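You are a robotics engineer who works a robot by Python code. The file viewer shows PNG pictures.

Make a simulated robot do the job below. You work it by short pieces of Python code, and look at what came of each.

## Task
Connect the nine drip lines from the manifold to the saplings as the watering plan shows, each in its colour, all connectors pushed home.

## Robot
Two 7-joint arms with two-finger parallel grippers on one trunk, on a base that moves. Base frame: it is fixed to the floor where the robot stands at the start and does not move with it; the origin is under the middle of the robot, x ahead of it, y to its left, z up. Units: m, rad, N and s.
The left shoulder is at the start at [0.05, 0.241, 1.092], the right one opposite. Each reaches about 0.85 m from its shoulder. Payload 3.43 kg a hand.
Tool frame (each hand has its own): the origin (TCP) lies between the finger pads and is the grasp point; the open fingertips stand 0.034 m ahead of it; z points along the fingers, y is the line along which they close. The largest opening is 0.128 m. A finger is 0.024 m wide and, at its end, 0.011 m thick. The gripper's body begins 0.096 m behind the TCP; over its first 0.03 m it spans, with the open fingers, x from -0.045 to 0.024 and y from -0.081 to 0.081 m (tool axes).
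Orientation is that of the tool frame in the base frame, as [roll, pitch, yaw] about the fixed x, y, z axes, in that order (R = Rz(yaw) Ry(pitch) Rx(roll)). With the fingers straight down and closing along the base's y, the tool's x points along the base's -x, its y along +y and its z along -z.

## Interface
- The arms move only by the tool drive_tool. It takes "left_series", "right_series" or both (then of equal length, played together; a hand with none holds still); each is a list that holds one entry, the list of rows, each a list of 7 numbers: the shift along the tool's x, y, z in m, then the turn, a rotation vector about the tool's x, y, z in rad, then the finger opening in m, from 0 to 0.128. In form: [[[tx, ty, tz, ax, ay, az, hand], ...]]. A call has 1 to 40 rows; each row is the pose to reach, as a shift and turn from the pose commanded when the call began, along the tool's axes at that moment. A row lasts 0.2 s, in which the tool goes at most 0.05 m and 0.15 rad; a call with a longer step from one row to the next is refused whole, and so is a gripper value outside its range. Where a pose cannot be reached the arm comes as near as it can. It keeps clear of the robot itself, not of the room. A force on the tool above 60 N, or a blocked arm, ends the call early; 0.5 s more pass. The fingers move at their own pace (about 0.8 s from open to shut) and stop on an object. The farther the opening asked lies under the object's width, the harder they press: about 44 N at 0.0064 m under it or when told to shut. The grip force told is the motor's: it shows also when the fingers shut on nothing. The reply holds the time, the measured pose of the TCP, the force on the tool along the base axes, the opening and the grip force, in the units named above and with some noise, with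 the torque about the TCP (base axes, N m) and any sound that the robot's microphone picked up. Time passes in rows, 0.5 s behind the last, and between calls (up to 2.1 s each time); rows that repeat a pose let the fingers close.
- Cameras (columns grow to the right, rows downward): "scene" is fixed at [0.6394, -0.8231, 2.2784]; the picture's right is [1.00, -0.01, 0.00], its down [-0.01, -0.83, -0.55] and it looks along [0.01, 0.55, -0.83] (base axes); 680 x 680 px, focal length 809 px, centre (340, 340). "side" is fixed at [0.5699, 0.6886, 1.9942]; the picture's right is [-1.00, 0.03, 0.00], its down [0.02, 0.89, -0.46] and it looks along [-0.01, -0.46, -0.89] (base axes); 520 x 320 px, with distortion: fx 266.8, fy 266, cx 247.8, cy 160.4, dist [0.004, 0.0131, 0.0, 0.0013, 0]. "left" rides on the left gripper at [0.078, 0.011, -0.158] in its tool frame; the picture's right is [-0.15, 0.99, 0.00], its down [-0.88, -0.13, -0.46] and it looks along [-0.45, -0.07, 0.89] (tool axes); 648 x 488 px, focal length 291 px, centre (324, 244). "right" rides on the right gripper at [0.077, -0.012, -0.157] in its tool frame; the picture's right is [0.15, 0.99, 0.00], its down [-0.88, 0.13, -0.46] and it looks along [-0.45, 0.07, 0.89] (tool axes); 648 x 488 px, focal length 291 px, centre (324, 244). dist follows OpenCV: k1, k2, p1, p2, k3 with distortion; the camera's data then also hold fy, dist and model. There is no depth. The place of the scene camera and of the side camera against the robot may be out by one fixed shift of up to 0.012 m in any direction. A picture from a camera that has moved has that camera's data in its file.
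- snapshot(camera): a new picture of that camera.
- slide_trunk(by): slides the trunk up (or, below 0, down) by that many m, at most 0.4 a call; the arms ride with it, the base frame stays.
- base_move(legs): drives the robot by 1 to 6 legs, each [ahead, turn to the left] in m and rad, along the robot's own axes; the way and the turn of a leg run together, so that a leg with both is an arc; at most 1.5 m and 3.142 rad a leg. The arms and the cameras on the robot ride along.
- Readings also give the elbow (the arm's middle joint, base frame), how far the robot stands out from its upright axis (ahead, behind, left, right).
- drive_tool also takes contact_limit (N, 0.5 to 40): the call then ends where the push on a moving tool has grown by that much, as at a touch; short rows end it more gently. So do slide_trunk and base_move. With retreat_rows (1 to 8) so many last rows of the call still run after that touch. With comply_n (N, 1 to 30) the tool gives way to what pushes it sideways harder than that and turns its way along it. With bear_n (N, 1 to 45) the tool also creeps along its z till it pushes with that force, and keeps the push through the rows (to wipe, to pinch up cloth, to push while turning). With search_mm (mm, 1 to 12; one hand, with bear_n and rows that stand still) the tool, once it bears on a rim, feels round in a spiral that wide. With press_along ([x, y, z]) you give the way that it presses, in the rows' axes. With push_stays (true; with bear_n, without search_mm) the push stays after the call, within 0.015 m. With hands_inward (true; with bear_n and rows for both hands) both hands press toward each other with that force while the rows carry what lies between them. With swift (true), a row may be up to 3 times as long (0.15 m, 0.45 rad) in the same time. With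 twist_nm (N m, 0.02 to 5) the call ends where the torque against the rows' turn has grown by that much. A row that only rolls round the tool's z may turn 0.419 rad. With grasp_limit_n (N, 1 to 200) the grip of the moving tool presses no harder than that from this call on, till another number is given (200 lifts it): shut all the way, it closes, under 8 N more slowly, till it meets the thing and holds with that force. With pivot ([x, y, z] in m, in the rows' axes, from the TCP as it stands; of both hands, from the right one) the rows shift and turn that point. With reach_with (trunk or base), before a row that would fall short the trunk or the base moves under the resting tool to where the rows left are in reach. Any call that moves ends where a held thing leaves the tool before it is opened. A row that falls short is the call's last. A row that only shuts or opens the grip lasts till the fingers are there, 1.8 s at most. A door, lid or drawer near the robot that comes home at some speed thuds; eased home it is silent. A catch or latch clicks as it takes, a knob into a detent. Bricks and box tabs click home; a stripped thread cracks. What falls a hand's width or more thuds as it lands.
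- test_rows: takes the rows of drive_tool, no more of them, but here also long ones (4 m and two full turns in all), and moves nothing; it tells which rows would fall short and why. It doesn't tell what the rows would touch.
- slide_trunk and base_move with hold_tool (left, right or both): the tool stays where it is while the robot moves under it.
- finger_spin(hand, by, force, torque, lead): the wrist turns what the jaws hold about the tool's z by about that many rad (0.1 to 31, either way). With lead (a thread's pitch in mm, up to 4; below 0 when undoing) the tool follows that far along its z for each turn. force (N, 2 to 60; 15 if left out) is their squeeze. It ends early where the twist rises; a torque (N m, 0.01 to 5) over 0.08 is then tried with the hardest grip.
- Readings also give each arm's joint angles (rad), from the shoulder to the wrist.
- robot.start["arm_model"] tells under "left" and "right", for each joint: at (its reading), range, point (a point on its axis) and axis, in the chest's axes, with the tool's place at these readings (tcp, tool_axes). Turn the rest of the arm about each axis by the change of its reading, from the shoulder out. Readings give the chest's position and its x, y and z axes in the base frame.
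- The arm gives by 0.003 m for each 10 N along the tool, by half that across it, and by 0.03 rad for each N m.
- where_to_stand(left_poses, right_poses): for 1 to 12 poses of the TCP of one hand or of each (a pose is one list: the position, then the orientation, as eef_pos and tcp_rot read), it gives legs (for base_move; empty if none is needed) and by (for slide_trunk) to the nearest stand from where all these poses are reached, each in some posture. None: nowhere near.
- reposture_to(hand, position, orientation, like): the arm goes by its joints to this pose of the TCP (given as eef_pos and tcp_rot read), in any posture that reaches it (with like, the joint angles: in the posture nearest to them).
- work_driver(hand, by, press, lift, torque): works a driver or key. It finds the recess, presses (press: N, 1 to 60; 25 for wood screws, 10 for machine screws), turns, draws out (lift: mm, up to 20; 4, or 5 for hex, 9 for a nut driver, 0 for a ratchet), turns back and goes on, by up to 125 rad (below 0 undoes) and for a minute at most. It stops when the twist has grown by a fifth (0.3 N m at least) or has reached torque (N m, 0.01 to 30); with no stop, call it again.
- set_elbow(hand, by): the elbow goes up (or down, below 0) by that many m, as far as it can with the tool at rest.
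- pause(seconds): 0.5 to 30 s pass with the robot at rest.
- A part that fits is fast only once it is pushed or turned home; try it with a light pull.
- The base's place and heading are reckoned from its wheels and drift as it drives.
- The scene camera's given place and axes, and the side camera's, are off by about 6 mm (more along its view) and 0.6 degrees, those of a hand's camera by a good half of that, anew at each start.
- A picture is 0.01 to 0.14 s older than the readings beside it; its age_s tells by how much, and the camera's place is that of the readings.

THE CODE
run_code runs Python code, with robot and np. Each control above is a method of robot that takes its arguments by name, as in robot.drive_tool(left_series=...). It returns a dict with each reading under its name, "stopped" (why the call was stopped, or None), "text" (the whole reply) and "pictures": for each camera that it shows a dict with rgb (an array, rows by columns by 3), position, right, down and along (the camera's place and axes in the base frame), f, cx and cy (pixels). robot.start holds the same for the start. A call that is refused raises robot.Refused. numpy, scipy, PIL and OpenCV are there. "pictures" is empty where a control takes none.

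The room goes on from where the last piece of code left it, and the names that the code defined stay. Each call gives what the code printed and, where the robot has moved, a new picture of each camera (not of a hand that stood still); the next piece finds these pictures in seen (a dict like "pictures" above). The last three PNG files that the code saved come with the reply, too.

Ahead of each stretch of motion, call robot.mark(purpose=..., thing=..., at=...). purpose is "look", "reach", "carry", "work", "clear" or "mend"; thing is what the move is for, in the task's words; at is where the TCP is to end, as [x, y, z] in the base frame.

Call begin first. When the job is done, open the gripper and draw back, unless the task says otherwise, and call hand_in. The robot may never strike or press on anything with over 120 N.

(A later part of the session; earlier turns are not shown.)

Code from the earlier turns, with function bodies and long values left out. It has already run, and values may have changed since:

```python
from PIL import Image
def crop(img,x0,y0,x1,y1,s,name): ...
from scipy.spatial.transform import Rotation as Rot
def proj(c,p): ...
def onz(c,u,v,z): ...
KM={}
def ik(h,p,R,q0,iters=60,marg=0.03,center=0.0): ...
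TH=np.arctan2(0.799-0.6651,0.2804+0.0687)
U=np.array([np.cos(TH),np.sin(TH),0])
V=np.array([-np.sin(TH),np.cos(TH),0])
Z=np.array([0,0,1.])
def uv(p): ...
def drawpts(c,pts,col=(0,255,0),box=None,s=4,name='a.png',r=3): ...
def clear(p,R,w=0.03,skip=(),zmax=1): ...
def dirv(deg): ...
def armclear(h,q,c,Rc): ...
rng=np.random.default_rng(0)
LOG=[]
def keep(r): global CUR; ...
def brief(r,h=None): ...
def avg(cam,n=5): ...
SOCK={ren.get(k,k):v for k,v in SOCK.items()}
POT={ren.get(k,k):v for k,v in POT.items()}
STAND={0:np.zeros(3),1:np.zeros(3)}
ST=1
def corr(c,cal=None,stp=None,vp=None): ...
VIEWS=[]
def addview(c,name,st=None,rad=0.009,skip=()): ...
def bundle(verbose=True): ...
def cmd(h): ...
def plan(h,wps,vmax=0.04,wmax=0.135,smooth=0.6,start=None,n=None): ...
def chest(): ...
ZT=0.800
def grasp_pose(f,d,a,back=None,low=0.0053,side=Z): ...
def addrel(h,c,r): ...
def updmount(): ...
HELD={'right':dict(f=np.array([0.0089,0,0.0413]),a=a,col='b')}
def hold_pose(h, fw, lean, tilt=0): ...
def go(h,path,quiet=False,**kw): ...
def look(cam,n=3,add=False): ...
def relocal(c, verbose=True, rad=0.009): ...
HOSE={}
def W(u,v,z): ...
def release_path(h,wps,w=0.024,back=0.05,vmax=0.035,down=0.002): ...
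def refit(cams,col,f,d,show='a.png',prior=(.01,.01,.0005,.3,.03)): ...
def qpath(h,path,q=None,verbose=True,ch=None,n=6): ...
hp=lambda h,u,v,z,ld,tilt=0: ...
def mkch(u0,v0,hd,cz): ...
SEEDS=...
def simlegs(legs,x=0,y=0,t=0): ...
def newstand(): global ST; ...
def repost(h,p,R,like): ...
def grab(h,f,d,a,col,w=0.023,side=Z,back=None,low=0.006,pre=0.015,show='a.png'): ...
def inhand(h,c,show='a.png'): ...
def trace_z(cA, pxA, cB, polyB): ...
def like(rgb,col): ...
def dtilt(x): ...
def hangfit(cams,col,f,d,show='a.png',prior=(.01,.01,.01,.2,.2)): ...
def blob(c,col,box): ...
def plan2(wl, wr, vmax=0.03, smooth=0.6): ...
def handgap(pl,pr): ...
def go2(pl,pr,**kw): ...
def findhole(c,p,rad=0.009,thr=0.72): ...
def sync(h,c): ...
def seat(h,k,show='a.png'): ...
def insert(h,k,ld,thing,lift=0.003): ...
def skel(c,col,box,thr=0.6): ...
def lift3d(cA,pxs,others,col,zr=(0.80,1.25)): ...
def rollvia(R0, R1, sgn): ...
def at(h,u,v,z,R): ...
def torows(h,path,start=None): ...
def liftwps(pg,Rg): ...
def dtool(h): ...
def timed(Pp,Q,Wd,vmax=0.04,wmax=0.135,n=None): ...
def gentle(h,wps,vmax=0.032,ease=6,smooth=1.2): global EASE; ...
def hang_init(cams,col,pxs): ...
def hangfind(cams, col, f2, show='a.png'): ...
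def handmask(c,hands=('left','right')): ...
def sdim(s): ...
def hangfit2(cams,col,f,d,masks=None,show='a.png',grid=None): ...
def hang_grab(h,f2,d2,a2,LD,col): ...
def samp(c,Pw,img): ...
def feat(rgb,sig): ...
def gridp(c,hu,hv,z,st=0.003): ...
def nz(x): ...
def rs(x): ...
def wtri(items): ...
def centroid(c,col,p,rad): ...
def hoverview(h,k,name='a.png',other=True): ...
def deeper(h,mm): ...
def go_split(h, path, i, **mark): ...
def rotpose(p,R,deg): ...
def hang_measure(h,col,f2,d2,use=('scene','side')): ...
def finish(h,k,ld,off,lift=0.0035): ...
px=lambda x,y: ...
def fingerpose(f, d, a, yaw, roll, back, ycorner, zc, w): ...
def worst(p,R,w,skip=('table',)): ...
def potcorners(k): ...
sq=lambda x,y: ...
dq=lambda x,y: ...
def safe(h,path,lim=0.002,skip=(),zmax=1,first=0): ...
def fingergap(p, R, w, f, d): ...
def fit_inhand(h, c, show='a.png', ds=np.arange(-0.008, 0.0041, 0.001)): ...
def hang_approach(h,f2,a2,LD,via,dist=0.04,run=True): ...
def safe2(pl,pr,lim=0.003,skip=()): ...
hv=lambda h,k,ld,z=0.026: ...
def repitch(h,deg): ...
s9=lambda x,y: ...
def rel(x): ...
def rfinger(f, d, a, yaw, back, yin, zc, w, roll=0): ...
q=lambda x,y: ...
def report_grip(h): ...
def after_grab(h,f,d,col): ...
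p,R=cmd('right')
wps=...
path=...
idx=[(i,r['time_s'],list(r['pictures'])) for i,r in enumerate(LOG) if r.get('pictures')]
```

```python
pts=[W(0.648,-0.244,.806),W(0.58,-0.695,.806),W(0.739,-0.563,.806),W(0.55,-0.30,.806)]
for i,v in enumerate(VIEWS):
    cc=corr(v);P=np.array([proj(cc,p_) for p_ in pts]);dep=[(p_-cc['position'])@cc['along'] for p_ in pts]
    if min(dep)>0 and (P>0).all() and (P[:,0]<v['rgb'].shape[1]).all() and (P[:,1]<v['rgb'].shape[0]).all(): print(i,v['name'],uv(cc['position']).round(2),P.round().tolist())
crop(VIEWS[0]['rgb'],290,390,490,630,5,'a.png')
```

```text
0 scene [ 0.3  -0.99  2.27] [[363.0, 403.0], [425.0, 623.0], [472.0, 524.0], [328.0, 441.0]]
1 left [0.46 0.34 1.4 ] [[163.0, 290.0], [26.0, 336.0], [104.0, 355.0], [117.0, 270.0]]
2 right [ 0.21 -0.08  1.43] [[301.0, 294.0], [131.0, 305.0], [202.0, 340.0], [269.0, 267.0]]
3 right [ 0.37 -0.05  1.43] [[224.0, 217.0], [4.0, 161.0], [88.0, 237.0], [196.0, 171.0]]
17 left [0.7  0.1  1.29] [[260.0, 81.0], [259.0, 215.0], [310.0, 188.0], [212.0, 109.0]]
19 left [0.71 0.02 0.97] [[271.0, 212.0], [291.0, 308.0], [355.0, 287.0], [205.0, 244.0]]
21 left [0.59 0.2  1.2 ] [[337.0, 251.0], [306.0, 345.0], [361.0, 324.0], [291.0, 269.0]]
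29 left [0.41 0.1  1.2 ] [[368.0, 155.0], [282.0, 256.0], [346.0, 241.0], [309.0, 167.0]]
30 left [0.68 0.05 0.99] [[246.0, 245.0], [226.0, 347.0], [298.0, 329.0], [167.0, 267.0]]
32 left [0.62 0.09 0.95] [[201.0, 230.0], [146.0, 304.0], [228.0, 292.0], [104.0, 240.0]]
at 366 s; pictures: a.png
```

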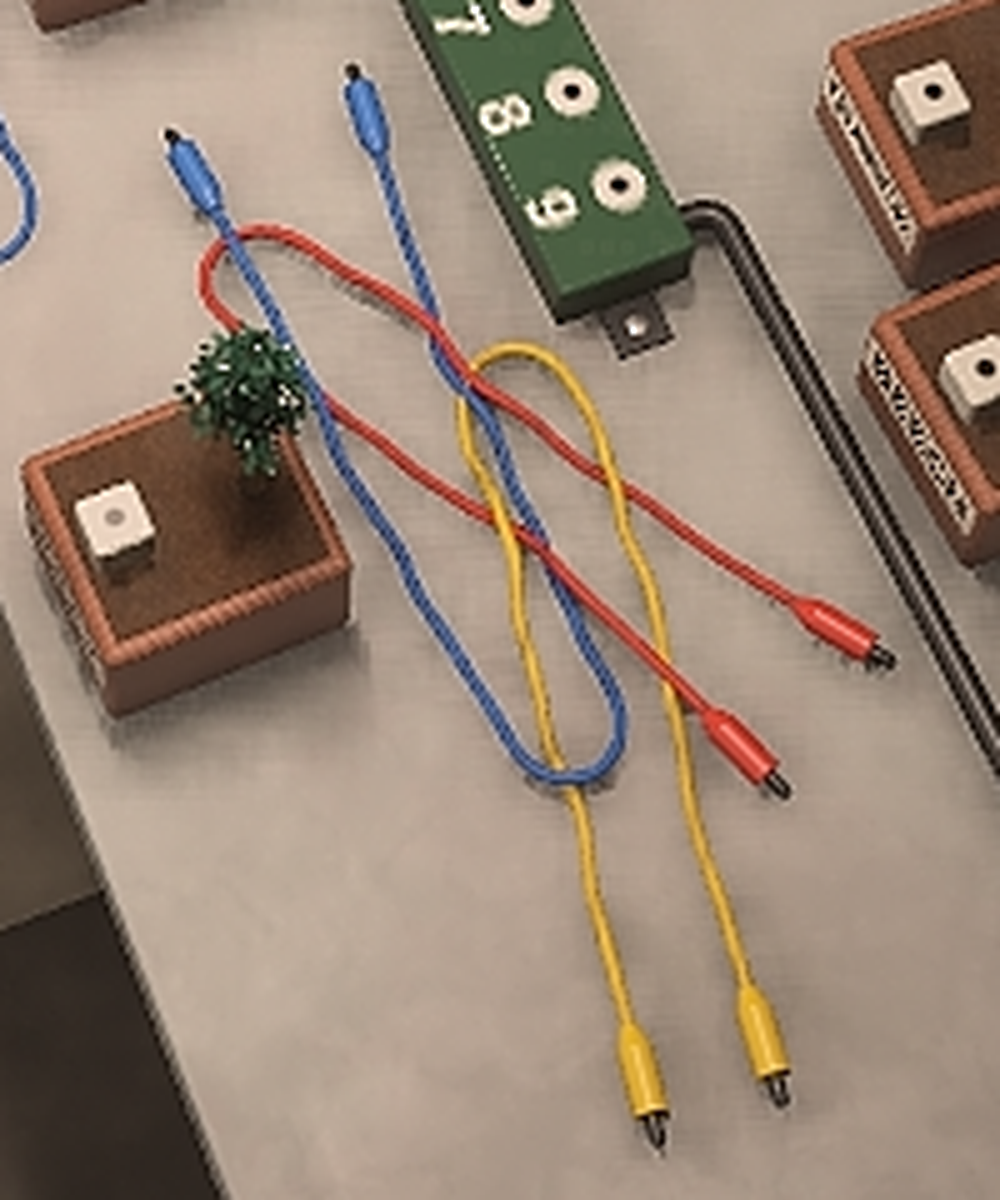

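```python
S0=corr(VIEWS[0]);s5=lambda x,y:(290+x/5-.4,390+y/5-.4);z=ZT+0.006
CON={}
for n,f_,b_ in(('B1',(355,82),(380,155)),('B2',(178,146),(217,212)),('R1',(868,648),(792,600)),('R2',(768,772),(706,710)),('Y1',(772,1072),(745,985)),('Y2',(650,1112),(628,1022))):
    f=onz(S0,*s5(*f_),z);b=onz(S0,*s5(*b_),z);d=(f-b)/np.linalg.norm(f-b);CON[n]=(f,d);print(n,uv(f).round(3),np.degrees(np.arctan2(d@V,d@U)).round(0))
for n,p_ in(('Bbend',(585,778)),('Rbend',(215,240)),('Ybend',(520,348)),('Y1xR1',(610,480)),('Y1xR2',(665,680)),('Y2xR2',(505,525)),('B1xR1',(440,335)),('B1xR2',(540,540))): print(n,uv(onz(S0,*s5(*p_),z)).round(3))
for n in('B2','B1'):
  for a_ in(30,35,40,45,50):
    s='%s a%d'%(n,a_)
    for yw in(0,8,16):
        dd=Rot.from_rotvec(Z*np.radians(yw)).apply(CON[n][1]);s+=' | '+worst(*grasp_pose(CON[n][0],dd,np.radians(a_)),0.024)
    print(s)
for n in('Y2','Y1','R1','R2'): print(n,worst(*grasp_pose(*CON[n],np.radians(55)),0.024))
```

```text
B1 [ 0.641 -0.25   0.806] 84.0
B2 [ 0.562 -0.251  0.806] 96.0
R1 [ 0.728 -0.548  0.806] -57.0
R2 [ 0.671 -0.578  0.806] -70.0
Y1 [ 0.625 -0.678  0.806] -98.0
Y2 [ 0.578 -0.674  0.806] -101.0
Bbend [ 0.607 -0.555  0.806]
Rbend [ 0.561 -0.296  0.806]
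Ybend [ 0.656 -0.385  0.806]
Y1xR1 [ 0.665 -0.449  0.806]
Y1xR2 [ 0.651 -0.531  0.806]
Y2xR2 [ 0.62  -0.451  0.806]
B1xR1 [ 0.628 -0.368  0.806]
B1xR2 [ 0.63  -0.462  0.806]
B2 a30 | 0.002 tree_holly [ 0.    0.   -0.18] | 0.002 tree_holly [-0.02  -0.076 -0.15 ] | -0.001 tree_holly [-0.02  -0.076 -0.15 ]
B2 a35 | -0.009 tree_holly [ 0.    0.   -0.21] | -0.010 tree_holly [-0.02  -0.076 -0.15 ] | -0.009 tree_holly [-0.02  -0.076 -0.15 ]
B2 a40 | -0.016 tree_holly [ 0.    0.   -0.21] | -0.019 tree_holly [-0.02  -0.076 -0.15 ] | -0.011 tree_holly [-0.02  -0.076 -0.15 ]
B2 a45 | -0.018 tree_holly [ 0.    0.   -0.18] | -0.016 tree_holly [-0.02  -0.076 -0.15 ] | -0.005 tree_holly [-0.02  -0.076 -0.15 ]
B2 a50 | -0.018 tree_holly [ 0.    0.   -0.18] | -0.014 tree_holly [ 0.02  -0.076 -0.15 ] | -0.011 tree_holly [ 0.02  -0.076 -0.15 ]
B1 a30 | 0.008 manifold [0.009 0.021 0.016] | 0.004 manifold [-0.009  0.022  0.001] | -0.000 manifold [-0.009  0.022  0.001]
B1 a35 | 0.009 manifold [0.009 0.021 0.016] | 0.004 manifold [-0.009  0.022  0.001] | -0.001 manifold [-0.009  0.022  0.001]
B1 a40 | 0.009 manifold [0.009 0.02  0.031] | 0.004 manifold [-0.009  0.022  0.001] | -0.001 manifold [-0.009  0.022  0.001]
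B1 a45 | 0.005 tree_holly [-0.02  -0.076 -0.15 ] | 0.004 manifold [-0.009  0.022  0.001] | -0.001 manifold [-0.009  0.022  0.001]
B1 a50 | 0.007 tree_holly [-0.02  -0.076 -0.15 ] | 0.004 manifold [-0.009  0.023 -0.014] | -0.001 manifold [-0.009  0.022  0.001]
Y2 0.024 tree_holly [ 0.     0.    -0.236]
Y1 0.047 pot_holly [-0.02   0.076 -0.15 ]
R1 0.028 tree_holly [ 0.    0.   -0.21]
R2 0.008 tree_holly [-0.02   0.076 -0.15 ]
at 366 s; pictures: none, as the robot has not moved
```

```python
Rr=relocal(look('right',4));Lc=relocal(look('left',4));Sd=corr(look('side',6))
pxs=[(438,85),(420,91),(400,91),(380,85),(355,70),(335,55),(315,38),(298,20),(286,12),(280,22),(284,42),(298,62),(315,84),(332,112),(350,138),(365,158),(375,168)]
crop(Rr['rgb'],250,0,470,190,5,'a.png')
v33=corr(VIEWS[33],vp=VIEWS[33].get('vp'));v34=corr(VIEWS[34],vp=VIEWS[34].get('vp'))
P=lift3d(Rr,pxs,[Lc,v34,Sd],'y',zr=(0.80,1.0));print(np.array([uv(p_) for p_ in P]).round(3))
for n in('B2',):
  for a_ in(38,44,50,56):
    s='%s a%d'%(n,a_)
    for yw in(20,28,36,44):
        dd=Rot.from_rotvec(Z*np.radians(yw)).apply(CON[n][1]);s+=' | '+worst(*grasp_pose(CON[n][0],dd,np.radians(a_)),0.028)[:16]
    print(s)
```

```text
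relocal right 4 [-0.4  0.  -0.1  0.4  1.5 -0.5] res 0.06
relocal left 2 [-0.1 -0.2  0.2 -0.8 -0.3 -0.3] res 0.13
[[ 0.553 -0.14   0.944]
 [ 0.582 -0.128  0.9  ]
 [ 0.594 -0.151  0.907]
 [ 0.599 -0.181  0.92 ]
 [ 0.607 -0.213  0.913]
 [ 0.609 -0.241  0.911]
 [ 0.599 -0.272  0.937]
 [ 0.598 -0.294  0.933]
 [ 0.599 -0.306  0.932]
 [ 0.622 -0.306  0.9  ]
 [ 0.673 -0.288  0.816]
 [ 0.674 -0.261  0.837]
 [ 0.68  -0.228  0.847]
 [ 0.693 -0.187  0.86 ]
 [ 0.703 -0.142  0.874]
 [ 0.711 -0.104  0.886]
 [ 0.712 -0.082  0.893]]
B2 a38 | -0.002 tree_holl | 0.018 tree_holly | 0.032 tree_holly | 0.046 tree_holly
B2 a44 | 0.001 tree_holly | 0.016 tree_holly | 0.033 tree_holly | 0.041 manifold [
B2 a50 | -0.002 tree_holl | 0.018 tree_holly | 0.029 manifold [ | 0.029 manifold [
B2 a56 | 0.002 tree_holly | 0.016 manifold [ | 0.015 manifold [ | 0.015 manifold [
at 366 s; pictures: a.png
```

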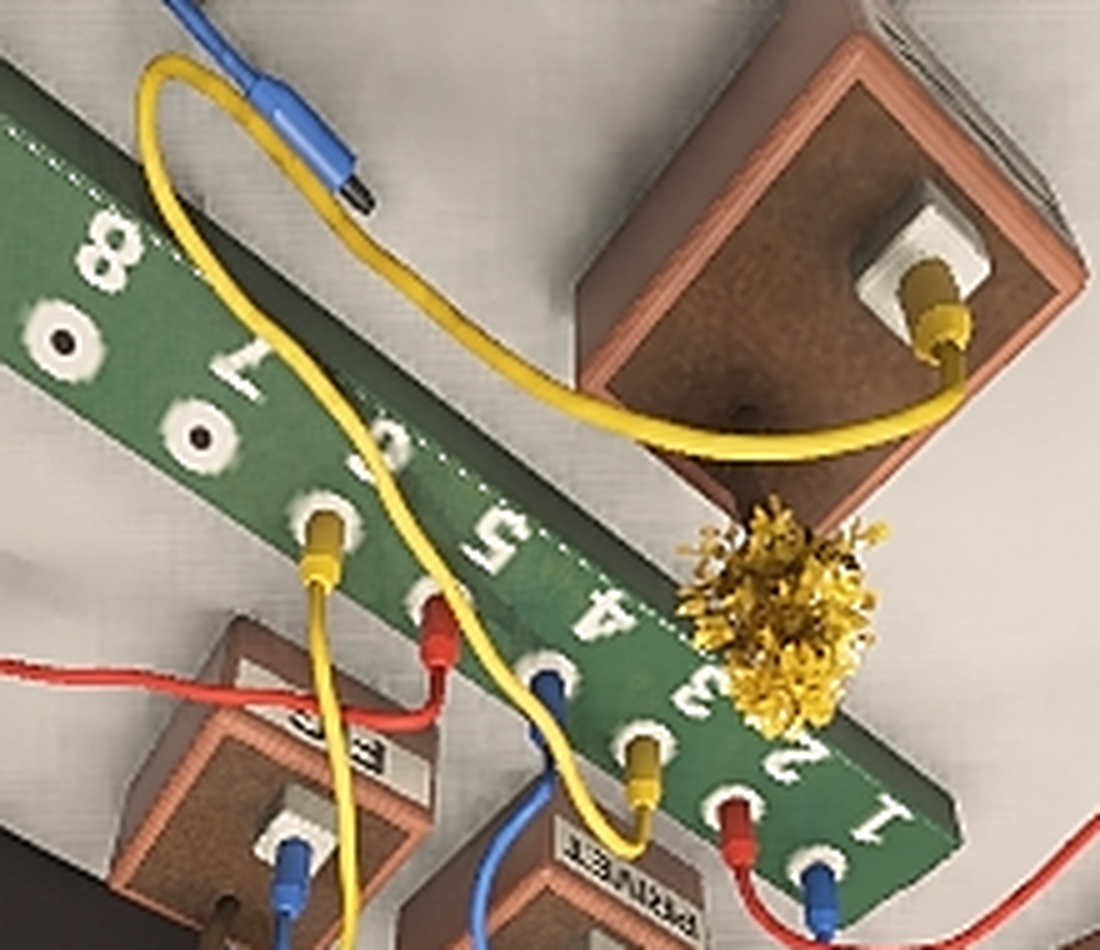

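```python
def marg2(h,p,R,ch):
    c,Rc=ch;pc=Rc.T@(p-c);Rr_=Rc.T@R;dist=np.linalg.norm(pc-0.236*Rr_[:,2]-KM[h]['pt'][1])
    if dist>0.605:return ' far%.2f '%dist
    best={1:-1,-1:-1}
    for seed in SEEDS[h]:
        q,e=ik(h,pc,Rr_,np.array(seed),center=0.15,iters=40)
        if e<1e-3 and armclear(h,q,c,Rc)>0.01:
            m=min((q-KM[h]['rng'][:,0]).min(),(KM[h]['rng'][:,1]-q).min());s=1 if q[5]>0 else -1;best[s]=max(best[s],m)
    return '/'.join(('%.2f'%best[s] if best[s]>=0 else ' -- ') for s in(1,-1))
def hpose(fw,ld,a,tilt=0):
    H=HELD['left'];HELD['left']=dict(f=np.array([0.003,0,0.044]),a=np.radians(a));o=hold_pose('left',fw,ld,np.radians(tilt));HELD['left']=H;return o
yawd=lambda n,y:Rot.from_rotvec(Z*np.radians(y)).apply(CON[n][1])
KEY={'right':[('B2',grasp_pose(CON['B2'][0],yawd('B2',26),np.radians(48))),('high',hpose(W(0.60,-0.50,1.44),240,50,-20)),('horn185',hpose(SOCK['hornbeam'],185,48)),('Y2',grasp_pose(CON['Y2'][0],yawd('Y2',8),np.radians(52))),('m8_180',hpose(SOCK['m8'],180,55)),('m8_240',hpose(SOCK['m8'],245,55)),('holly140',hpose(SOCK['holly'],140,58)),('holly250',hpose(SOCK['holly'],250,58)),('R1',grasp_pose(*CON['R1'],np.radians(55))),('beech',hpose(SOCK['beech'],185,55))],
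 'left':[('hang',hpose(W(0.60,-0.45,0.99),115,58)),('m7',hpose(SOCK['m7'],172,58)),('m8',hpose(SOCK['m8'],170,58)),('m9',hpose(SOCK['m9'],168,58)),('holly120',hpose(SOCK['holly'],120,58)),('Y2',grasp_pose(CON['Y2'][0],yawd('Y2',8),np.radians(52))),('high',hpose(W(0.60,-0.42,1.44),110,50,-20))]}
import time;t0=time.time()
print(len(SEEDS['right']))
for st in((0.152,-0.166,-5),(0.152,-0.166,-18),(0.152,-0.166,-30),(0.15,-0.30,0),(0.15,-0.30,-15),(0.15,-0.40,0)):
    ch=mkch(*st,1.188);print(st)
    for h in KEY: print('  ',h[0],' '.join('%s[%s]'%(n,marg2(h,*P_,ch)) for n,P_ in KEY[h]))
print(time.time()-t0)
```

```text
10
(0.152, -0.166, -5)
   r B2[0.67/ -- ] high[0.18/0.10] horn185[0.07/1.24] Y2[ -- / -- ] m8_180[0.50/0.72] m8_240[0.57/1.07] holly140[ -- / -- ] holly250[0.24/0.24] R1[ -- / -- ] beech[0.52/1.01]
   l hang[0.27/0.26] m7[0.49/0.53] m8[0.36/0.39] m9[0.22/0.25] holly120[0.23/0.26] Y2[ far0.67 ] high[0.18/0.38]
(0.152, -0.166, -18)
   r B2[ -- / -- ] high[ far0.61 ] horn185[0.14/0.90] Y2[ -- / -- ] m8_180[0.58/0.62] m8_240[0.65/0.70] holly140[0.11/0.11] holly250[0.42/0.42] R1[ -- / -- ] beech[0.38/0.85]
   l hang[0.56/0.56] m7[0.62/0.64] m8[0.65/0.66] m9[0.53/0.56] holly120[0.44/0.47] Y2[ far0.63 ] high[0.20/0.64]
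(0.152, -0.166, -30)
   r B2[ far0.63 ] high[ far0.64 ] horn185[ far0.61 ] Y2[ -- / -- ] m8_180[0.31/0.34] m8_240[0.29/0.29] holly140[0.27/0.27] holly250[0.62/0.62] R1[ -- / -- ] beech[0.05/0.45]
   l hang[0.69/0.69] m7[0.55/0.57] m8[0.60/0.59] m9[0.64/0.61] holly120[0.39/0.39] Y2[ -- / -- ] high[0.34/0.61]
(0.15, -0.3, 0)
   r B2[0.77/0.73] high[0.12/0.36] horn185[0.68/0.90] Y2[ -- / -- ] m8_180[0.56/0.61] m8_240[0.19/0.92] holly140[ -- / -- ] holly250[ -- / -- ] R1[ -- / -- ] beech[0.71/0.88]
   l hang[0.31/0.59] m7[0.60/0.78] m8[0.63/0.70] m9[0.54/0.57] holly120[0.33/0.33] Y2[ -- / -- ] high[0.25/0.70]
(0.15, -0.3, -15)
   r B2[0.30/ -- ] high[0.44/0.41] horn185[0.49/0.97] Y2[ -- / -- ] m8_180[0.26/0.29] m8_240[0.34/0.50] holly140[ -- / -- ] holly250[0.03/0.24] R1[ -- / -- ] beech[0.69/0.69]
   l hang[0.51/0.53] m7[0.50/0.52] m8[0.54/0.60] m9[0.57/0.70] holly120[0.14/0.14] Y2[ -- / -- ] high[0.14/0.63]
(0.15, -0.4, 0)
   r B2[0.49/0.48] high[0.05/0.51] horn185[0.55/0.85] Y2[ -- / -- ] m8_180[0.26/0.30] m8_240[0.04/0.64] holly140[ -- / -- ] holly250[0.07/0.07] R1[ -- / -- ] beech[0.72/0.85]
   l hang[0.20/0.57] m7[0.58/0.65] m8[0.57/0.69] m9[0.59/0.76] holly120[0.09/0.09] Y2[ -- / -- ] high[0.19/0.61]
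15.712627410888672
at 366 s; pictures: none, as the robot has not moved
```

```python
def allsol(h,p,R,ch,n=14):
    c,Rc=ch;pc=Rc.T@(p-c);Rr_=Rc.T@R;out=[];dist=np.linalg.norm(pc-0.236*Rr_[:,2]-KM[h]['pt'][1])
    if dist>0.61:return dist,[]
    for seed in list(SEEDS[h])+[rng.uniform(KM[h]['rng'][:,0],KM[h]['rng'][:,1])*0.8 for i in range(n)]:
        q,e=ik(h,pc,Rr_,np.array(seed),center=0.03,iters=40)
        if e<1e-3: out.append((min((q-KM[h]['rng'][:,0]).min(),(KM[h]['rng'][:,1]-q).min()),armclear(h,q,c,Rc),q))
    return dist,out
def bests(h,p,R,ch):
    dist,o=allsol(h,p,R,ch);s='d%.2f '%dist
    for sg in(1,-1):
        oo=[x for x in o if x[2][5]*sg>0]
        if oo: b=max(oo,key=lambda x:min(x[0]/4,x[1]));s+=' m%.2f c%.3f %s'%(b[0],b[1],b[2].round(1).tolist())
        else: s+=' none'
    return s
for st in((0.152,-0.166,-8),):
  ch=mkch(*st,1.188)
  for n,yws in(('Y2',(0,15,28)),('Y1',(0,15)),('R1',(0,-15)),('R2',(0,-20))):
    for a_ in(38,50):
      for yw in yws:
        P_=grasp_pose(CON[n][0],yawd(n,yw),np.radians(a_));print(n,a_,yw,worst(*P_,0.024)[:16],bests('right',*P_,ch))
```

```text
Y2 38 0 0.047 tree_holly d0.48  m0.37 c0.042 [1.4, 0.7, -1.9, 1.5, -2.1, 1.6, 2.5] m0.33 c0.042 [1.4, 0.8, -1.8, 1.5, 1.0, -1.7, -0.7]
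Y2 38 15 0.018 tree_holly d0.44  m0.42 c0.013 [1.4, 0.9, -1.9, 1.7, -2.2, 1.6, 2.3] m0.09 c0.013 [0.6, 0.7, -0.8, 1.7, 0.3, -1.9, -1.3]
Y2 38 28 0.016 tree_holly d0.41  m0.08 c0.011 [0.6, 0.9, -0.9, 1.8, -2.8, 1.8, 1.8] m0.29 c0.011 [0.8, 0.9, -1.1, 1.8, 0.5, -1.7, -1.3]
Y2 50 0 0.026 tree_holly d0.50  m0.06 c0.014 [1.7, 0.4, -2.5, 1.4, -1.8, 1.5, 2.7] m0.07 c0.014 [1.7, 0.4, -2.5, 1.4, 1.4, -1.5, -0.5]
Y2 50 15 -0.025 tree_holl d0.45  m0.05 c-0.030 [1.7, 0.5, -2.5, 1.6, -2.0, 1.4, 2.7] m0.11 c-0.030 [1.0, 0.8, -1.4, 1.6, 0.4, -1.9, -1.0]
Y2 50 28 -0.030 tree_holl d0.41  m0.03 c-0.035 [1.7, 0.6, -2.5, 1.8, -2.3, 1.4, 2.6] m0.04 c-0.035 [1.7, 0.6, -2.5, 1.8, 0.8, -1.4, -0.5]
Y1 38 0 0.074 tree_holly d0.52  m0.45 c0.062 [1.5, 0.6, -1.9, 1.3, -2.0, 1.6, 2.3] m0.44 c0.061 [1.4, 0.6, -1.9, 1.3, 1.1, -1.6, -0.8]
Y1 38 15 0.042 tree_holly d0.47  m0.50 c0.037 [1.4, 0.8, -1.9, 1.5, -2.2, 1.5, 2.2] m0.31 c0.037 [1.1, 0.8, -1.3, 1.5, 0.6, -1.7, -1.1]
Y1 50 0 0.059 pot_beech  d0.53  m0.34 c0.032 [1.5, 0.4, -2.2, 1.2, -2.0, 1.6, 2.5] m0.36 c0.030 [1.4, 0.5, -2.1, 1.2, 1.0, -1.6, -0.7]
Y1 50 15 0.007 tree_holly d0.48  m0.39 c0.002 [1.4, 0.7, -2.0, 1.5, -2.3, 1.6, 2.4] m0.35 c0.002 [1.4, 0.7, -1.9, 1.5, 0.7, -1.7, -0.8]
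R1 38 0 0.032 pot_beech  d0.49  m0.53 c0.017 [1.5, 0.5, -2.0, 1.4, -2.2, 1.3, 2.0] m0.55 c0.016 [1.5, 0.5, -2.0, 1.4, 0.9, -1.3, -1.1]
R1 38 -15 0.028 pot_beech  d0.53  m0.48 c0.037 [1.5, 0.3, -2.1, 1.2, -2.0, 1.4, 2.2] m0.46 c0.038 [1.5, 0.3, -2.1, 1.2, 1.1, -1.4, -1.0]
R1 50 0 0.026 tree_holly d0.49  m0.45 c-0.013 [1.5, 0.4, -2.1, 1.4, -2.4, 1.4, 2.2] m0.38 c-0.010 [1.5, 0.4, -2.2, 1.4, 0.8, -1.4, -0.9]
R1 50 -15 0.028 pot_beech  d0.54  m0.40 c0.013 [1.5, 0.2, -2.2, 1.1, -2.1, 1.5, 2.3] m0.43 c0.012 [1.5, 0.2, -2.1, 1.1, 1.0, -1.5, -0.9]
R2 38 0 0.016 tree_holly d0.47  m0.54 c0.008 [1.5, 0.5, -2.0, 1.5, -2.2, 1.5, 2.2] m0.42 c0.011 [1.6, 0.5, -2.1, 1.5, 1.0, -1.4, -0.9]
R2 38 -20 0.033 tree_holly d0.53  m0.49 c0.038 [1.5, 0.4, -2.1, 1.2, -1.9, 1.5, 2.4] m0.43 c0.033 [1.5, 0.4, -2.0, 1.2, 1.1, -1.6, -0.8]
R2 50 0 0.007 tree_holly d0.48  m0.43 c-0.023 [1.5, 0.4, -2.1, 1.5, -2.3, 1.6, 2.4] m0.41 c-0.022 [1.5, 0.4, -2.2, 1.5, 0.9, -1.6, -0.7]
R2 50 -20 0.028 pot_beech  d0.54  m0.10 c0.028 [1.6, 0.1, -2.5, 1.1, -1.7, 1.5, 2.5] m0.35 c0.010 [1.4, 0.2, -2.1, 1.1, 1.1, -1.7, -0.7]
at 366 s; pictures: none, as the robot has not moved
```

```python
def simseq(h,q0,start,wps,ch,names=None):
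    q=np.array(q0);cur=start
    for i,w_ in enumerate(wps):
        ws=w_ if isinstance(w_,list) else [w_]
        path=plan(h,[(x[0],x[1],0.02) for x in ws],start=cur[:2]);o=qpath(h,path,q=q,verbose=False,ch=ch);q=o[-1,:7];cur=ws[-1]
        m=np.minimum(o[:,:7]-KM[h]['rng'][:,0],KM[h]['rng'][:,1]-o[:,:7])
        print('  ',names[i] if names else i,q.round(2),'err %.3f clr %.3f marg %.2f j%d'%(o[:,7].max(),o[:,8].min(),m.min(),m.min(0).argmin()+1))
    return q
def turned(P_,st0,st1):
    c0,R0=mkch(*st0,1.188);c1,R1=mkch(*st1,1.188);T=R1@R0.T;return c1+T@(P_[0]-c0),T@P_[1]
for hd in(-6,-12):
    st=(0.152,-0.166,hd);ch=mkch(*st,1.188);print(hd)
    s0=turned(cmd('right'),(0.152,-0.166,19),st);print('right after turn',uv(s0[0]))
    aB=46;B2p=grasp_pose(CON['B2'][0],yawd('B2',26),np.radians(aB))
    Rm,t=rollvia(s0[1],B2p[1],1);print('roll',t)
    simseq('right',CUR['right_joint angles'],s0,[[(W(0.62,-0.38,1.10),Rm),(B2p[0]+Z*0.12,B2p[1]),B2p],[(B2p[0]+Z*0.1,B2p[1]),hpose(W(0.64,-0.50,1.08),150,aB),hpose(W(0.62,-0.62,1.15),200,aB)],hpose(W(0.60,-0.55,1.44),235,aB,-15),hpose(W(0.74,-0.60,1.10),200,aB),hpose(SOCK['hornbeam'],195,aB)],ch,['B2','peel','high','wait','horn'])
```

```text
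-6
right after turn [ 0.533  -0.423   1.1693]
roll 1.2590376568164425
   B2 [ 1.22  0.5  -1.6   1.17 -0.95  1.34 -1.77] err 0.000 clr 0.014 marg 0.33 j4
   peel [ 1.09  1.41 -0.45  1.93 -1.54  1.45 -2.97] err 0.047 clr 0.024 marg 0.03 j7
   high [ 1.77  0.82 -0.2   1.41 -1.38  1.98 -2.97] err 0.126 clr 0.230 marg 0.03 j7
   wait [ 2.08  1.24 -1.85  1.69 -1.53  0.97 -2.97] err 0.193 clr 0.196 marg 0.03 j7
   horn [ 1.85  0.99 -2.34  1.34 -1.52  0.31 -2.97] err 0.071 clr 0.196 marg 0.03 j7
-12
right after turn [ 0.5041 -0.4615  1.1693]
roll 1.1434143627999107
   B2 [ 1.24  0.31 -1.62  0.99 -0.95  1.41 -1.83] err 0.000 clr 0.005 marg 0.34 j4
   peel [ 1.12  1.21 -0.46  1.86 -1.63  1.51 -2.97] err 0.054 clr 0.016 marg 0.03 j7
   high [ 1.75  0.67 -0.16  1.4  -1.44  1.98 -2.97] err 0.188 clr 0.226 marg 0.03 j7
   wait [ 1.89  1.1  -1.66  1.6  -1.54  0.96 -2.97] err 0.182 clr 0.197 marg 0.03 j7
   horn [ 1.76  0.85 -2.21  1.24 -1.53  0.33 -2.97] err 0.087 clr 0.195 marg 0.03 j7
at 366 s; pictures: none, as the robot has not moved
```

```python
for hd in(-6,-11):
    st=(0.152,-0.166,hd);ch=mkch(*st,1.188);print(hd)
    s0=turned(cmd('right'),(0.152,-0.166,19),st)
    aB=46;B2p=grasp_pose(CON['B2'][0],yawd('B2',26),np.radians(aB));Rm,t=rollvia(s0[1],B2p[1],1)
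    for LH in(135,155):
        q=simseq('right',CUR['right_joint angles'],s0,[[(W(0.60,-0.38,1.10),Rm),(B2p[0]+Z*0.12,B2p[1]),B2p],[(B2p[0]+Z*0.1,B2p[1]),hpose(W(0.65,-0.50,1.08),130,aB),hpose(W(0.64,-0.62,1.15),LH,aB)],hpose(W(0.64,-0.55,1.42),LH,aB,-15),hpose(W(0.76,-0.60,1.10),LH,aB),hpose(SOCK['hornbeam'],LH,aB)],ch,['B2','peel','high','wait','horn'])
        print('   horn clearance',worst(*hpose(SOCK['hornbeam'],LH,aB),0.024,('cube_hornbeam',)))
    s0=turned(cmd('left'),(0.152,-0.166,19),st)
    simseq('left',CUR['left_joint angles'],s0,[hpose(W(0.58,-0.15,1.12),125,58),hpose(W(0.64,-0.52,0.97),120,58),[hpose(W(0.68,-0.3,1.05),160,58),hpose(SOCK['m7'],172,58)]],ch,['park','hang','m7'])
```

```text
-6
   B2 [ 1.22  0.5  -1.6   1.17 -0.95  1.34 -1.77] err 0.000 clr 0.014 marg 0.33 j4
   peel [ 2.28  1.04 -1.87  1.96 -1.9   1.69 -1.68] err 0.000 clr 0.023 marg 0.30 j6
   high [ 2.64  0.58 -1.8   1.46 -1.8   1.87 -1.92] err 0.000 clr 0.167 marg 0.13 j6
   wait [ 2.05  0.74 -1.91  1.54 -1.99  1.48 -1.68] err 0.000 clr 0.166 marg 0.15 j6
   horn [ 1.57  0.64 -1.92  1.25 -2.29  1.13 -1.54] err 0.000 clr 0.103 marg 0.55 j6
   horn clearance 0.023 tree_beech [-0.02   0.076 -0.103]
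   B2 [ 1.22  0.5  -1.6   1.17 -0.95  1.34 -1.77] err 0.000 clr 0.014 marg 0.33 j4
   peel [ 2.23  1.26 -1.75  2.03 -1.87  1.52 -2.09] err 0.000 clr 0.023 marg 0.31 j6
   high [ 2.54  0.81 -1.54  1.6  -1.8   1.77 -2.2 ] err 0.000 clr 0.177 marg 0.23 j6
   wait [ 1.96  0.96 -1.74  1.67 -2.    1.31 -2.06] err 0.000 clr 0.187 marg 0.26 j6
   horn [ 1.5   0.85 -1.8   1.4  -2.33  0.9  -1.89] err 0.000 clr 0.117 marg 0.53 j5
   horn clearance 0.025 pot_hornbeam [ 0.009 -0.015  0.031]
   park [ 1.93  0.8  -1.35  2.12  1.76 -1.35  0.54] err 0.000 clr 0.115 marg 0.39 j4
   hang [ 1.54 -0.37 -1.43  0.89  1.25 -1.13  0.4 ] err 0.025 clr 0.116 marg 0.03 j2
   m7 [ 1.39  0.14 -1.73  1.51  0.83 -1.3   1.5 ] err 0.000 clr 0.040 marg 0.03 j2
-11
   B2 [ 1.23  0.34 -1.62  1.02 -0.95  1.39 -1.81] err 0.000 clr 0.007 marg 0.33 j4
   peel [ 2.25  0.9  -1.88  1.88 -1.88  1.61 -1.68] err 0.000 clr 0.017 marg 0.37 j6
   high [ 2.6   0.48 -1.78  1.39 -1.78  1.81 -1.93] err 0.000 clr 0.157 marg 0.20 j6
   wait [ 2.02  0.6  -1.9   1.44 -1.96  1.43 -1.71] err 0.000 clr 0.158 marg 0.22 j6
   horn [ 1.56  0.48 -1.92  1.12 -2.24  1.09 -1.59] err 0.000 clr 0.101 marg 0.60 j6
   horn clearance 0.023 tree_beech [-0.02   0.076 -0.103]
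   B2 [ 1.23  0.34 -1.62  1.02 -0.95  1.39 -1.81] err 0.000 clr 0.007 marg 0.33 j4
   peel [ 2.2   1.12 -1.77  1.96 -1.85  1.43 -2.08] err 0.000 clr 0.017 marg 0.38 j6
   high [ 2.5   0.72 -1.55  1.54 -1.77  1.69 -2.2 ] err 0.000 clr 0.179 marg 0.32 j6
   wait [ 1.95  0.81 -1.75  1.58 -1.97  1.26 -2.07] err 0.000 clr 0.182 marg 0.34 j6
   horn [ 1.51  0.69 -1.82  1.28 -2.28  0.86 -1.93] err 0.000 clr 0.115 marg 0.58 j5
   horn clearance 0.025 pot_hornbeam [ 0.009 -0.015  0.031]
   park [ 1.95  0.92 -1.34  2.19  1.77 -1.38  0.59] err 0.000 clr 0.106 marg 0.33 j4
   hang [ 1.6  -0.28 -1.54  0.98  1.35 -1.1   0.47] err 0.000 clr 0.109 marg 0.12 j2
   m7 [ 1.42  0.25 -1.77  1.61  0.84 -1.31  1.58] err 0.000 clr 0.040 marg 0.17 j2
at 366 s; pictures: none, as the robot has not moved
```

```python
p,R=cmd('left')
wps=[(p-R[:,2]*0.09+Z*0.03,R,0.03),(*hp('left',0.545,0.21,1.13,150)[:2],0.04)]
path=release_path('left',wps,back=0.045,down=0.003)
qpath('left',path,n=4)
robot.mark(purpose='clear',thing='red drip line at the elm',at=path[-1][0].tolist())
if safe('left',path,skip=('plug_elm','cube_elm')):
    go('left',path)
    s0,s1=(0.152,-0.166,19),(0.152,-0.166,-11)
    for h in('left','right'):
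        print(h,min(clear(*turned(cmd(h),s0,(0.152,-0.166,x)),0.04) for x in np.linspace(19,-11,11)))
```

```text
[[ 0.    1.5   0.96 -1.71  1.63  1.66 -0.79 -0.24  0.    0.18]
 [ 3.    1.49  1.05 -1.58  1.71  1.66 -0.92 -0.25  0.    0.22]
 [ 7.    1.64  1.16 -1.4   1.83  1.77 -1.21 -0.18  0.    0.25]
 [11.    1.8   1.15 -1.28  1.86  1.87 -1.43 -0.07  0.    0.21]] maxerr 0.0 minclear 0.176
12 rows; least clearance 0.023 tree_elm at row 0
left t 368.9 uvz [0.5252 0.2184 1.1685] err [ 0.7 -3.5  0.3] 0.007 F [-0.  -0.1  0.2] w 0.0426 gf 0.1 q [ 2.05  1.15 -1.57  1.85  1.95 -1.35 -0.09] cz 1.1843 []
left (np.float64(0.16121622614406672), 'tree_ginkgo')
right (np.float64(0.12808925450231914), 'tree_holly')
at 369 s; pictures: scene, left, side
```

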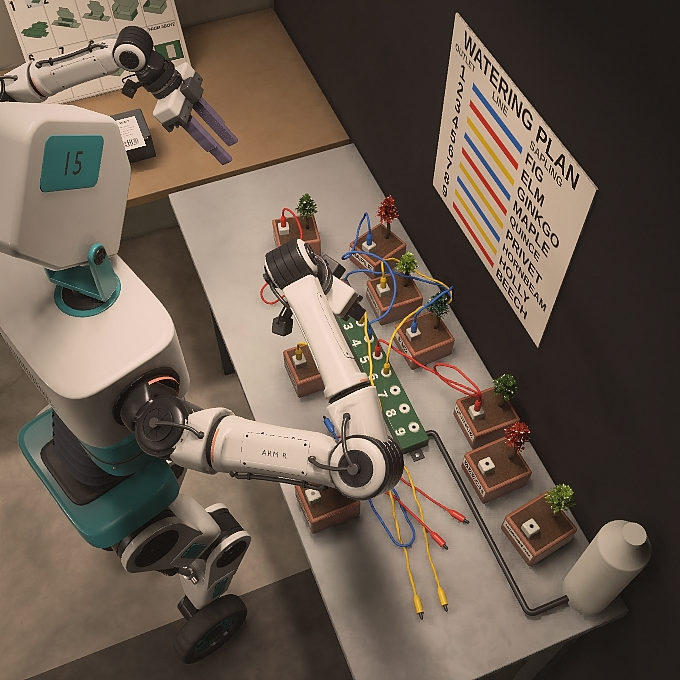

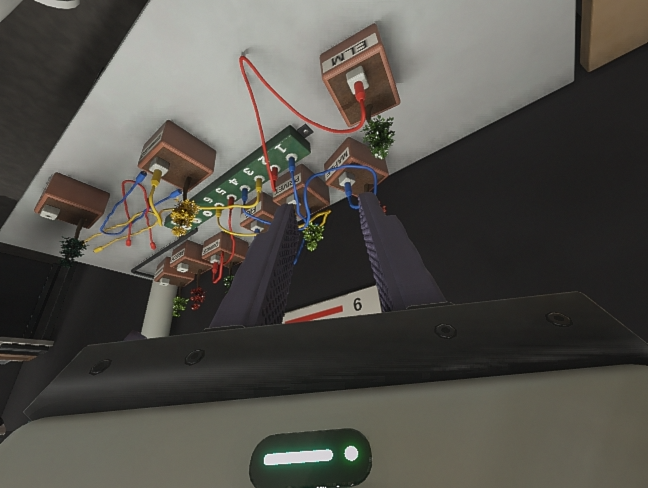

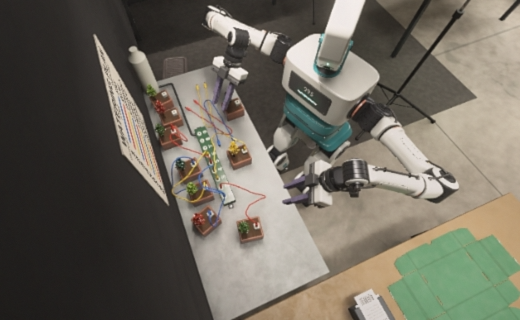

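```python
pe=turned(cmd('right'),(0.152,-0.166,19),(0.152,-0.166,-11))[0]
robot.mark(purpose='reach',thing='the three drip lines on the right',at=pe.tolist())
r=keep(robot.base_move(legs=[[0.0,-0.524]]));brief(r)
newstand()
for h in('left','right'):
    c_=avg(h,4);c_['st']=ST;c_['vp']=np.zeros(6);c_['det']={};addrel(h,c_,CUR);updmount();addview(c_,h,rad=0.012)
```

```text
left p [0.6298 0.2162 1.1695] F [-0.1, 0.4, 0.4] w 0.0399 gf 0.1 q [2.046, 1.15, -1.562, 1.845, 1.951, -1.349, -0.089]
right p [ 0.6346 -0.2452  1.1676] F [0.1, 0.8, 0.2] w 0.0393 gf 0.1 q [2.014, 1.04, -1.325, 2.218, -1.449, 1.677, -2.093]
stopped: None | t 370.9 | base [0.1981, -0.1034, 0.169] [0.1976, -0.1012, 1.1843]
left 4 {'m7': (-1.7, 1.7), 'm8': (-1.7, 1.5), 'm9': (-1.8, 1.2), 'holly': (-1.5, 0.6)}
right 6 {'m7': (-2.6, -0.3), 'm8': (-2.5, -0.5), 'm9': (-2.5, -0.7), 'beech': (-3.0, -1.1), 'hornbeam': (-3.4, -1.4), 'holly': (-2.3, -2.2)}
at 371 s; pictures: scene, right, left, side
```

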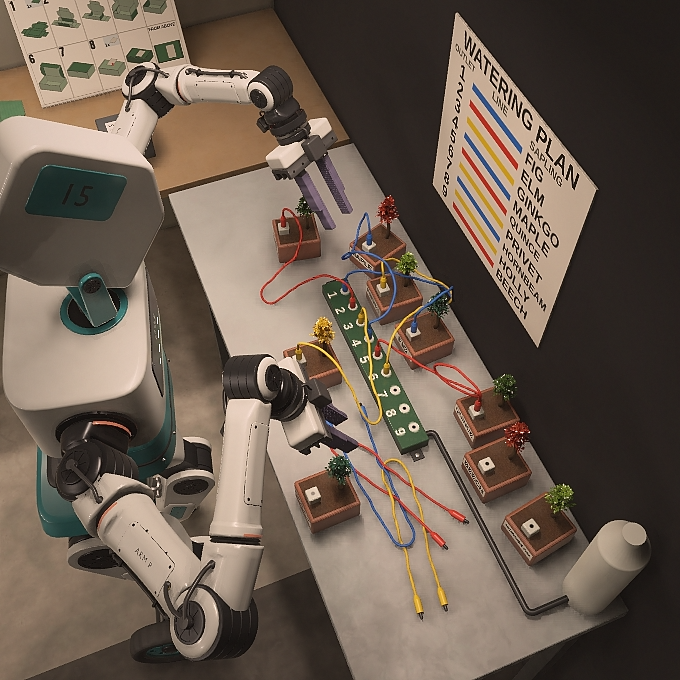

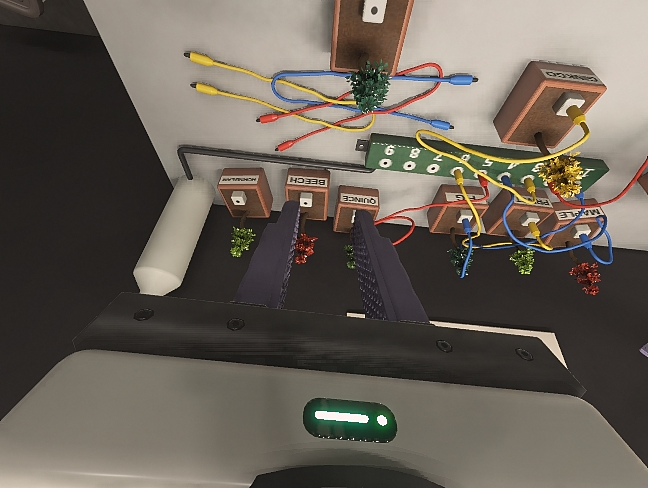

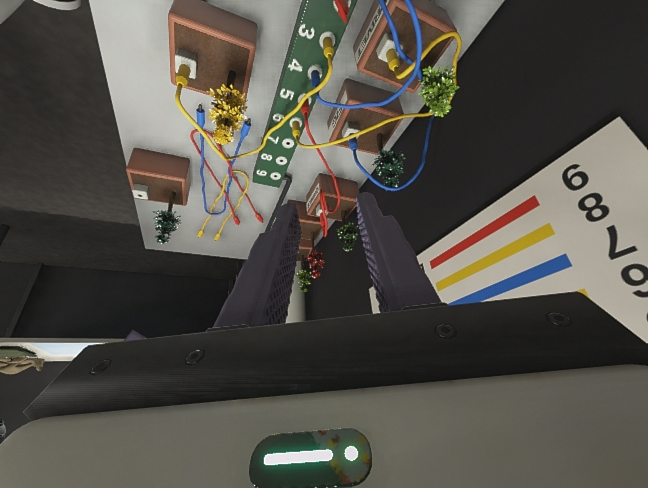

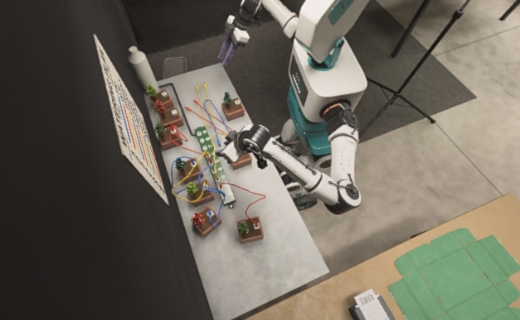

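```python
S_old={k:v.copy() for k,v in SOCK.items()}
bundle(False);print(STAND[ST]*1000,max(np.abs(SOCK[k]-S_old[k]).max() for k in SOCK))
c_,Rc=chest();print('chest',uv(c_),np.degrees(np.arctan2(Rc[1,0],Rc[0,0])-TH))
Rr=relocal(look('right',4));Lc=relocal(look('left',4));Sc=corr(look('scene',5))
crop(Rr['rgb'],170,30,500,180,4,'b.png')
fA,dA=refit([Rr,Lc],'b',*CON['B2'],show='a.png')
print(uv(POT['holly']['tree']),POT['holly']['top'])
t=POT['holly']['tree'];o=[drawpts(cc,[np.r_[t[:2],z_] for z_ in(0.944,0.979,0.999)],box=(int(proj(cc,t+Z*0.11)[0])-35,int(proj(cc,t+Z*0.11)[1])-35,int(proj(cc,t+Z*0.11)[0])+35,int(proj(cc,t+Z*0.11)[1])+35),s=6,name=None) for cc in(Rr,Lc,Sc)]
Image.fromarray(np.hstack(o)).save('c.png')
```

```text
[ 1.1452  1.7673 -0.9668] 0.0004885036573325507
chest [ 0.15   -0.164   1.1843] -11.19441287286116
relocal right 6 [-0.2 -0.1 -0.1 -0.3  0.4  0.4] res 0.07
relocal left 4 [ 0.2  0.2  0.1  0.1 -0.9  0.3] res 0.06
f [ 0.5623 -0.2536  0.8066] yaw,pitch [96.1 -1.1] err 0.054
[ 0.5267 -0.4257  0.86  ] 0.9989799735006724
at 371 s; pictures: b.png, a.png, c.png
```

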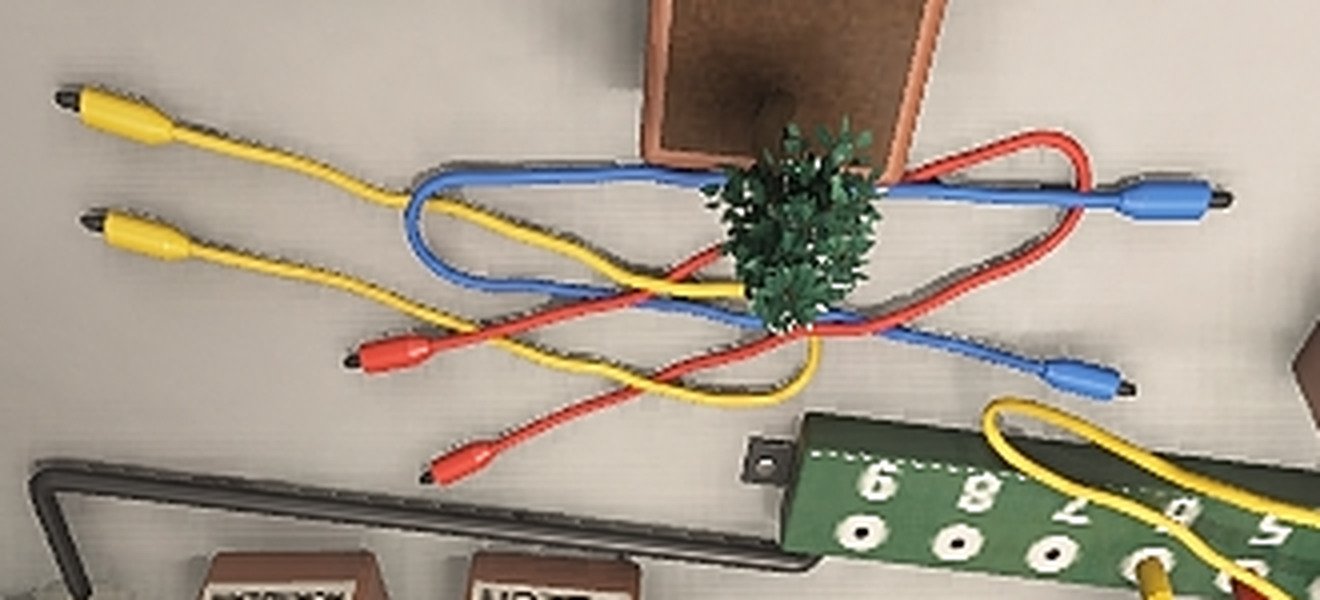

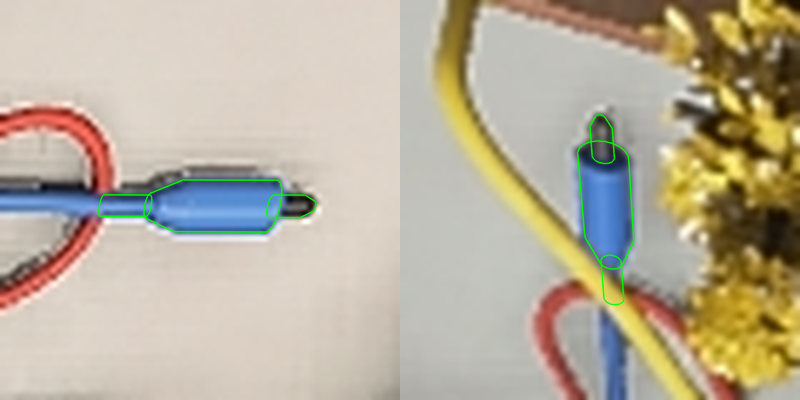

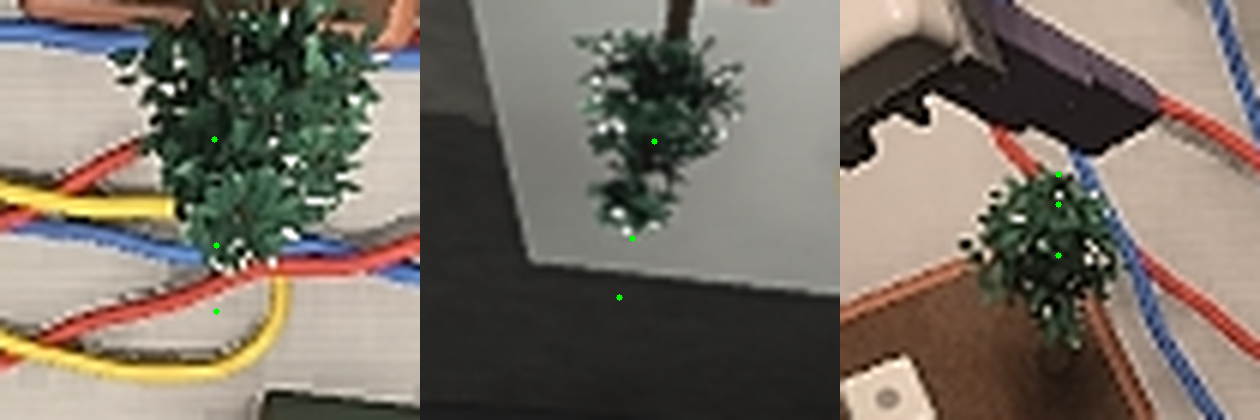

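```python
POT['holly']['top']=0.979;POT['holly']['tree']=POT['holly']['tree']+V*0.004
dA=dirv(96);ch=chest()
def gp_yaw(f,d,yw,a,low=0.0054,extra=0.004):
    dd=Rot.from_rotvec(Z*np.radians(yw)).apply(d);bk=0.024*np.cos(a)+extra;mid=bk-0.003;fg=f-d*mid+dd*mid
    return (*grasp_pose(fg,dd,a,low=low,back=bk),fg,dd)
for a_ in(36,40,44,48):
    s='a%d'%a_
    for yw in(0,12,18,24):
        pg,Rg,_,_=gp_yaw(fA,dA,yw,np.radians(a_));o=qpath('right',plan('right',[(pg+Z*0.15,Rg,.03),(pg,Rg,.03)]),verbose=False);s+=' | %d: %s arm %.3f'%(yw,worst(pg,Rg,0.026)[:13],o[-1,8])
    print(s)
```

```text
a36 | 0: -0.011 tree_h arm 0.008 | 12: -0.023 tree_h arm 0.020 | 18: -0.017 tree_h arm 0.024 | 24: -0.005 tree_h arm 0.031
a40 | 0: -0.019 tree_h arm 0.003 | 12: -0.030 tree_h arm 0.017 | 18: -0.016 tree_h arm 0.022 | 24: -0.004 tree_h arm 0.029
a44 | 0: -0.026 tree_h arm 0.000 | 12: -0.028 tree_h arm 0.016 | 18: -0.012 tree_h arm 0.021 | 24: -0.004 tree_h arm 0.028
a48 | 0: -0.029 tree_h arm 0.001 | 12: -0.021 tree_h arm 0.016 | 18: -0.016 tree_h arm 0.021 | 24: -0.003 tree_h arm 0.024
at 371 s; pictures: none, as the robot has not moved
```

```python
aB=np.radians(48);THING='blue drip line for outlet 7 and hornbeam'
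HOSE['ginkgo_slack']=[W(*x) for x in((0.552,-0.138,0.935),(0.585,-0.16,0.93),(0.625,-0.215,0.88),(0.655,-0.27,0.84),(0.665,-0.30,0.825),(0.676,-0.26,0.837),(0.693,-0.187,0.86),(0.712,-0.082,0.893))]
for yw in(30,33,36):
    pg,Rg,fg,dd=gp_yaw(fA,dA,yw,aB);print(yw,worst(pg,Rg,0.03),worst(pg,Rg,0.03,('table','ginkgo_slack')),round(fingergap(pg,Rg,0.03,fA,dA),4))
pg,Rg,fg,dd=gp_yaw(fA,dA,33,aB)
Rm,t=rollvia(cmd('right')[1],Rg,1);print(t)
path=plan('right',[(W(0.58,-0.36,1.12),Rm,0.035),(pg+Z*0.15+U*0.01,Rg,0.03),(pg+Z*0.032,Rg,0.03)],vmax=0.032)
qpath('right',path);handgap(path,[(*cmd('left'),0)]*len(path));print(safe('right',path,0.006))
```

```text
30 0.007 tree_holly [ 0.02  -0.076 -0.125] 0.007 tree_holly [ 0.02  -0.076 -0.125] 0.005
33 0.013 tree_holly [ 0.02  -0.076 -0.125] 0.013 tree_holly [ 0.02  -0.076 -0.125] 0.0044
36 0.018 tree_holly [ 0.02  -0.076 -0.103] 0.018 tree_holly [ 0.02  -0.076 -0.103] 0.0038
1.0388695441523053
[[ 0.    2.03  1.01 -1.36  2.17 -1.42  1.66 -2.07  0.    0.09]
 [ 3.    1.98  0.81 -1.47  1.87 -1.24  1.6  -1.93  0.    0.14]
 [ 6.    1.87  0.64 -1.53  1.57 -1.05  1.56 -1.86  0.    0.21]
 [ 9.    1.7   0.49 -1.6   1.33 -0.89  1.57 -1.78  0.    0.2 ]
 [12.    1.49  0.35 -1.64  1.07 -0.78  1.6  -1.77  0.    0.12]
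 [16.    1.31  0.31 -1.65  0.96 -0.87  1.53 -1.9   0.    0.04]] maxerr 0.0 minclear 0.043
hand gap 0.23 tcp dist [0.45 0.42 0.38 0.35 0.34 0.33 0.35 0.39 0.41]
17 rows; least clearance 0.013 tree_holly at row 16
True
at 371 s; pictures: scene, side
```

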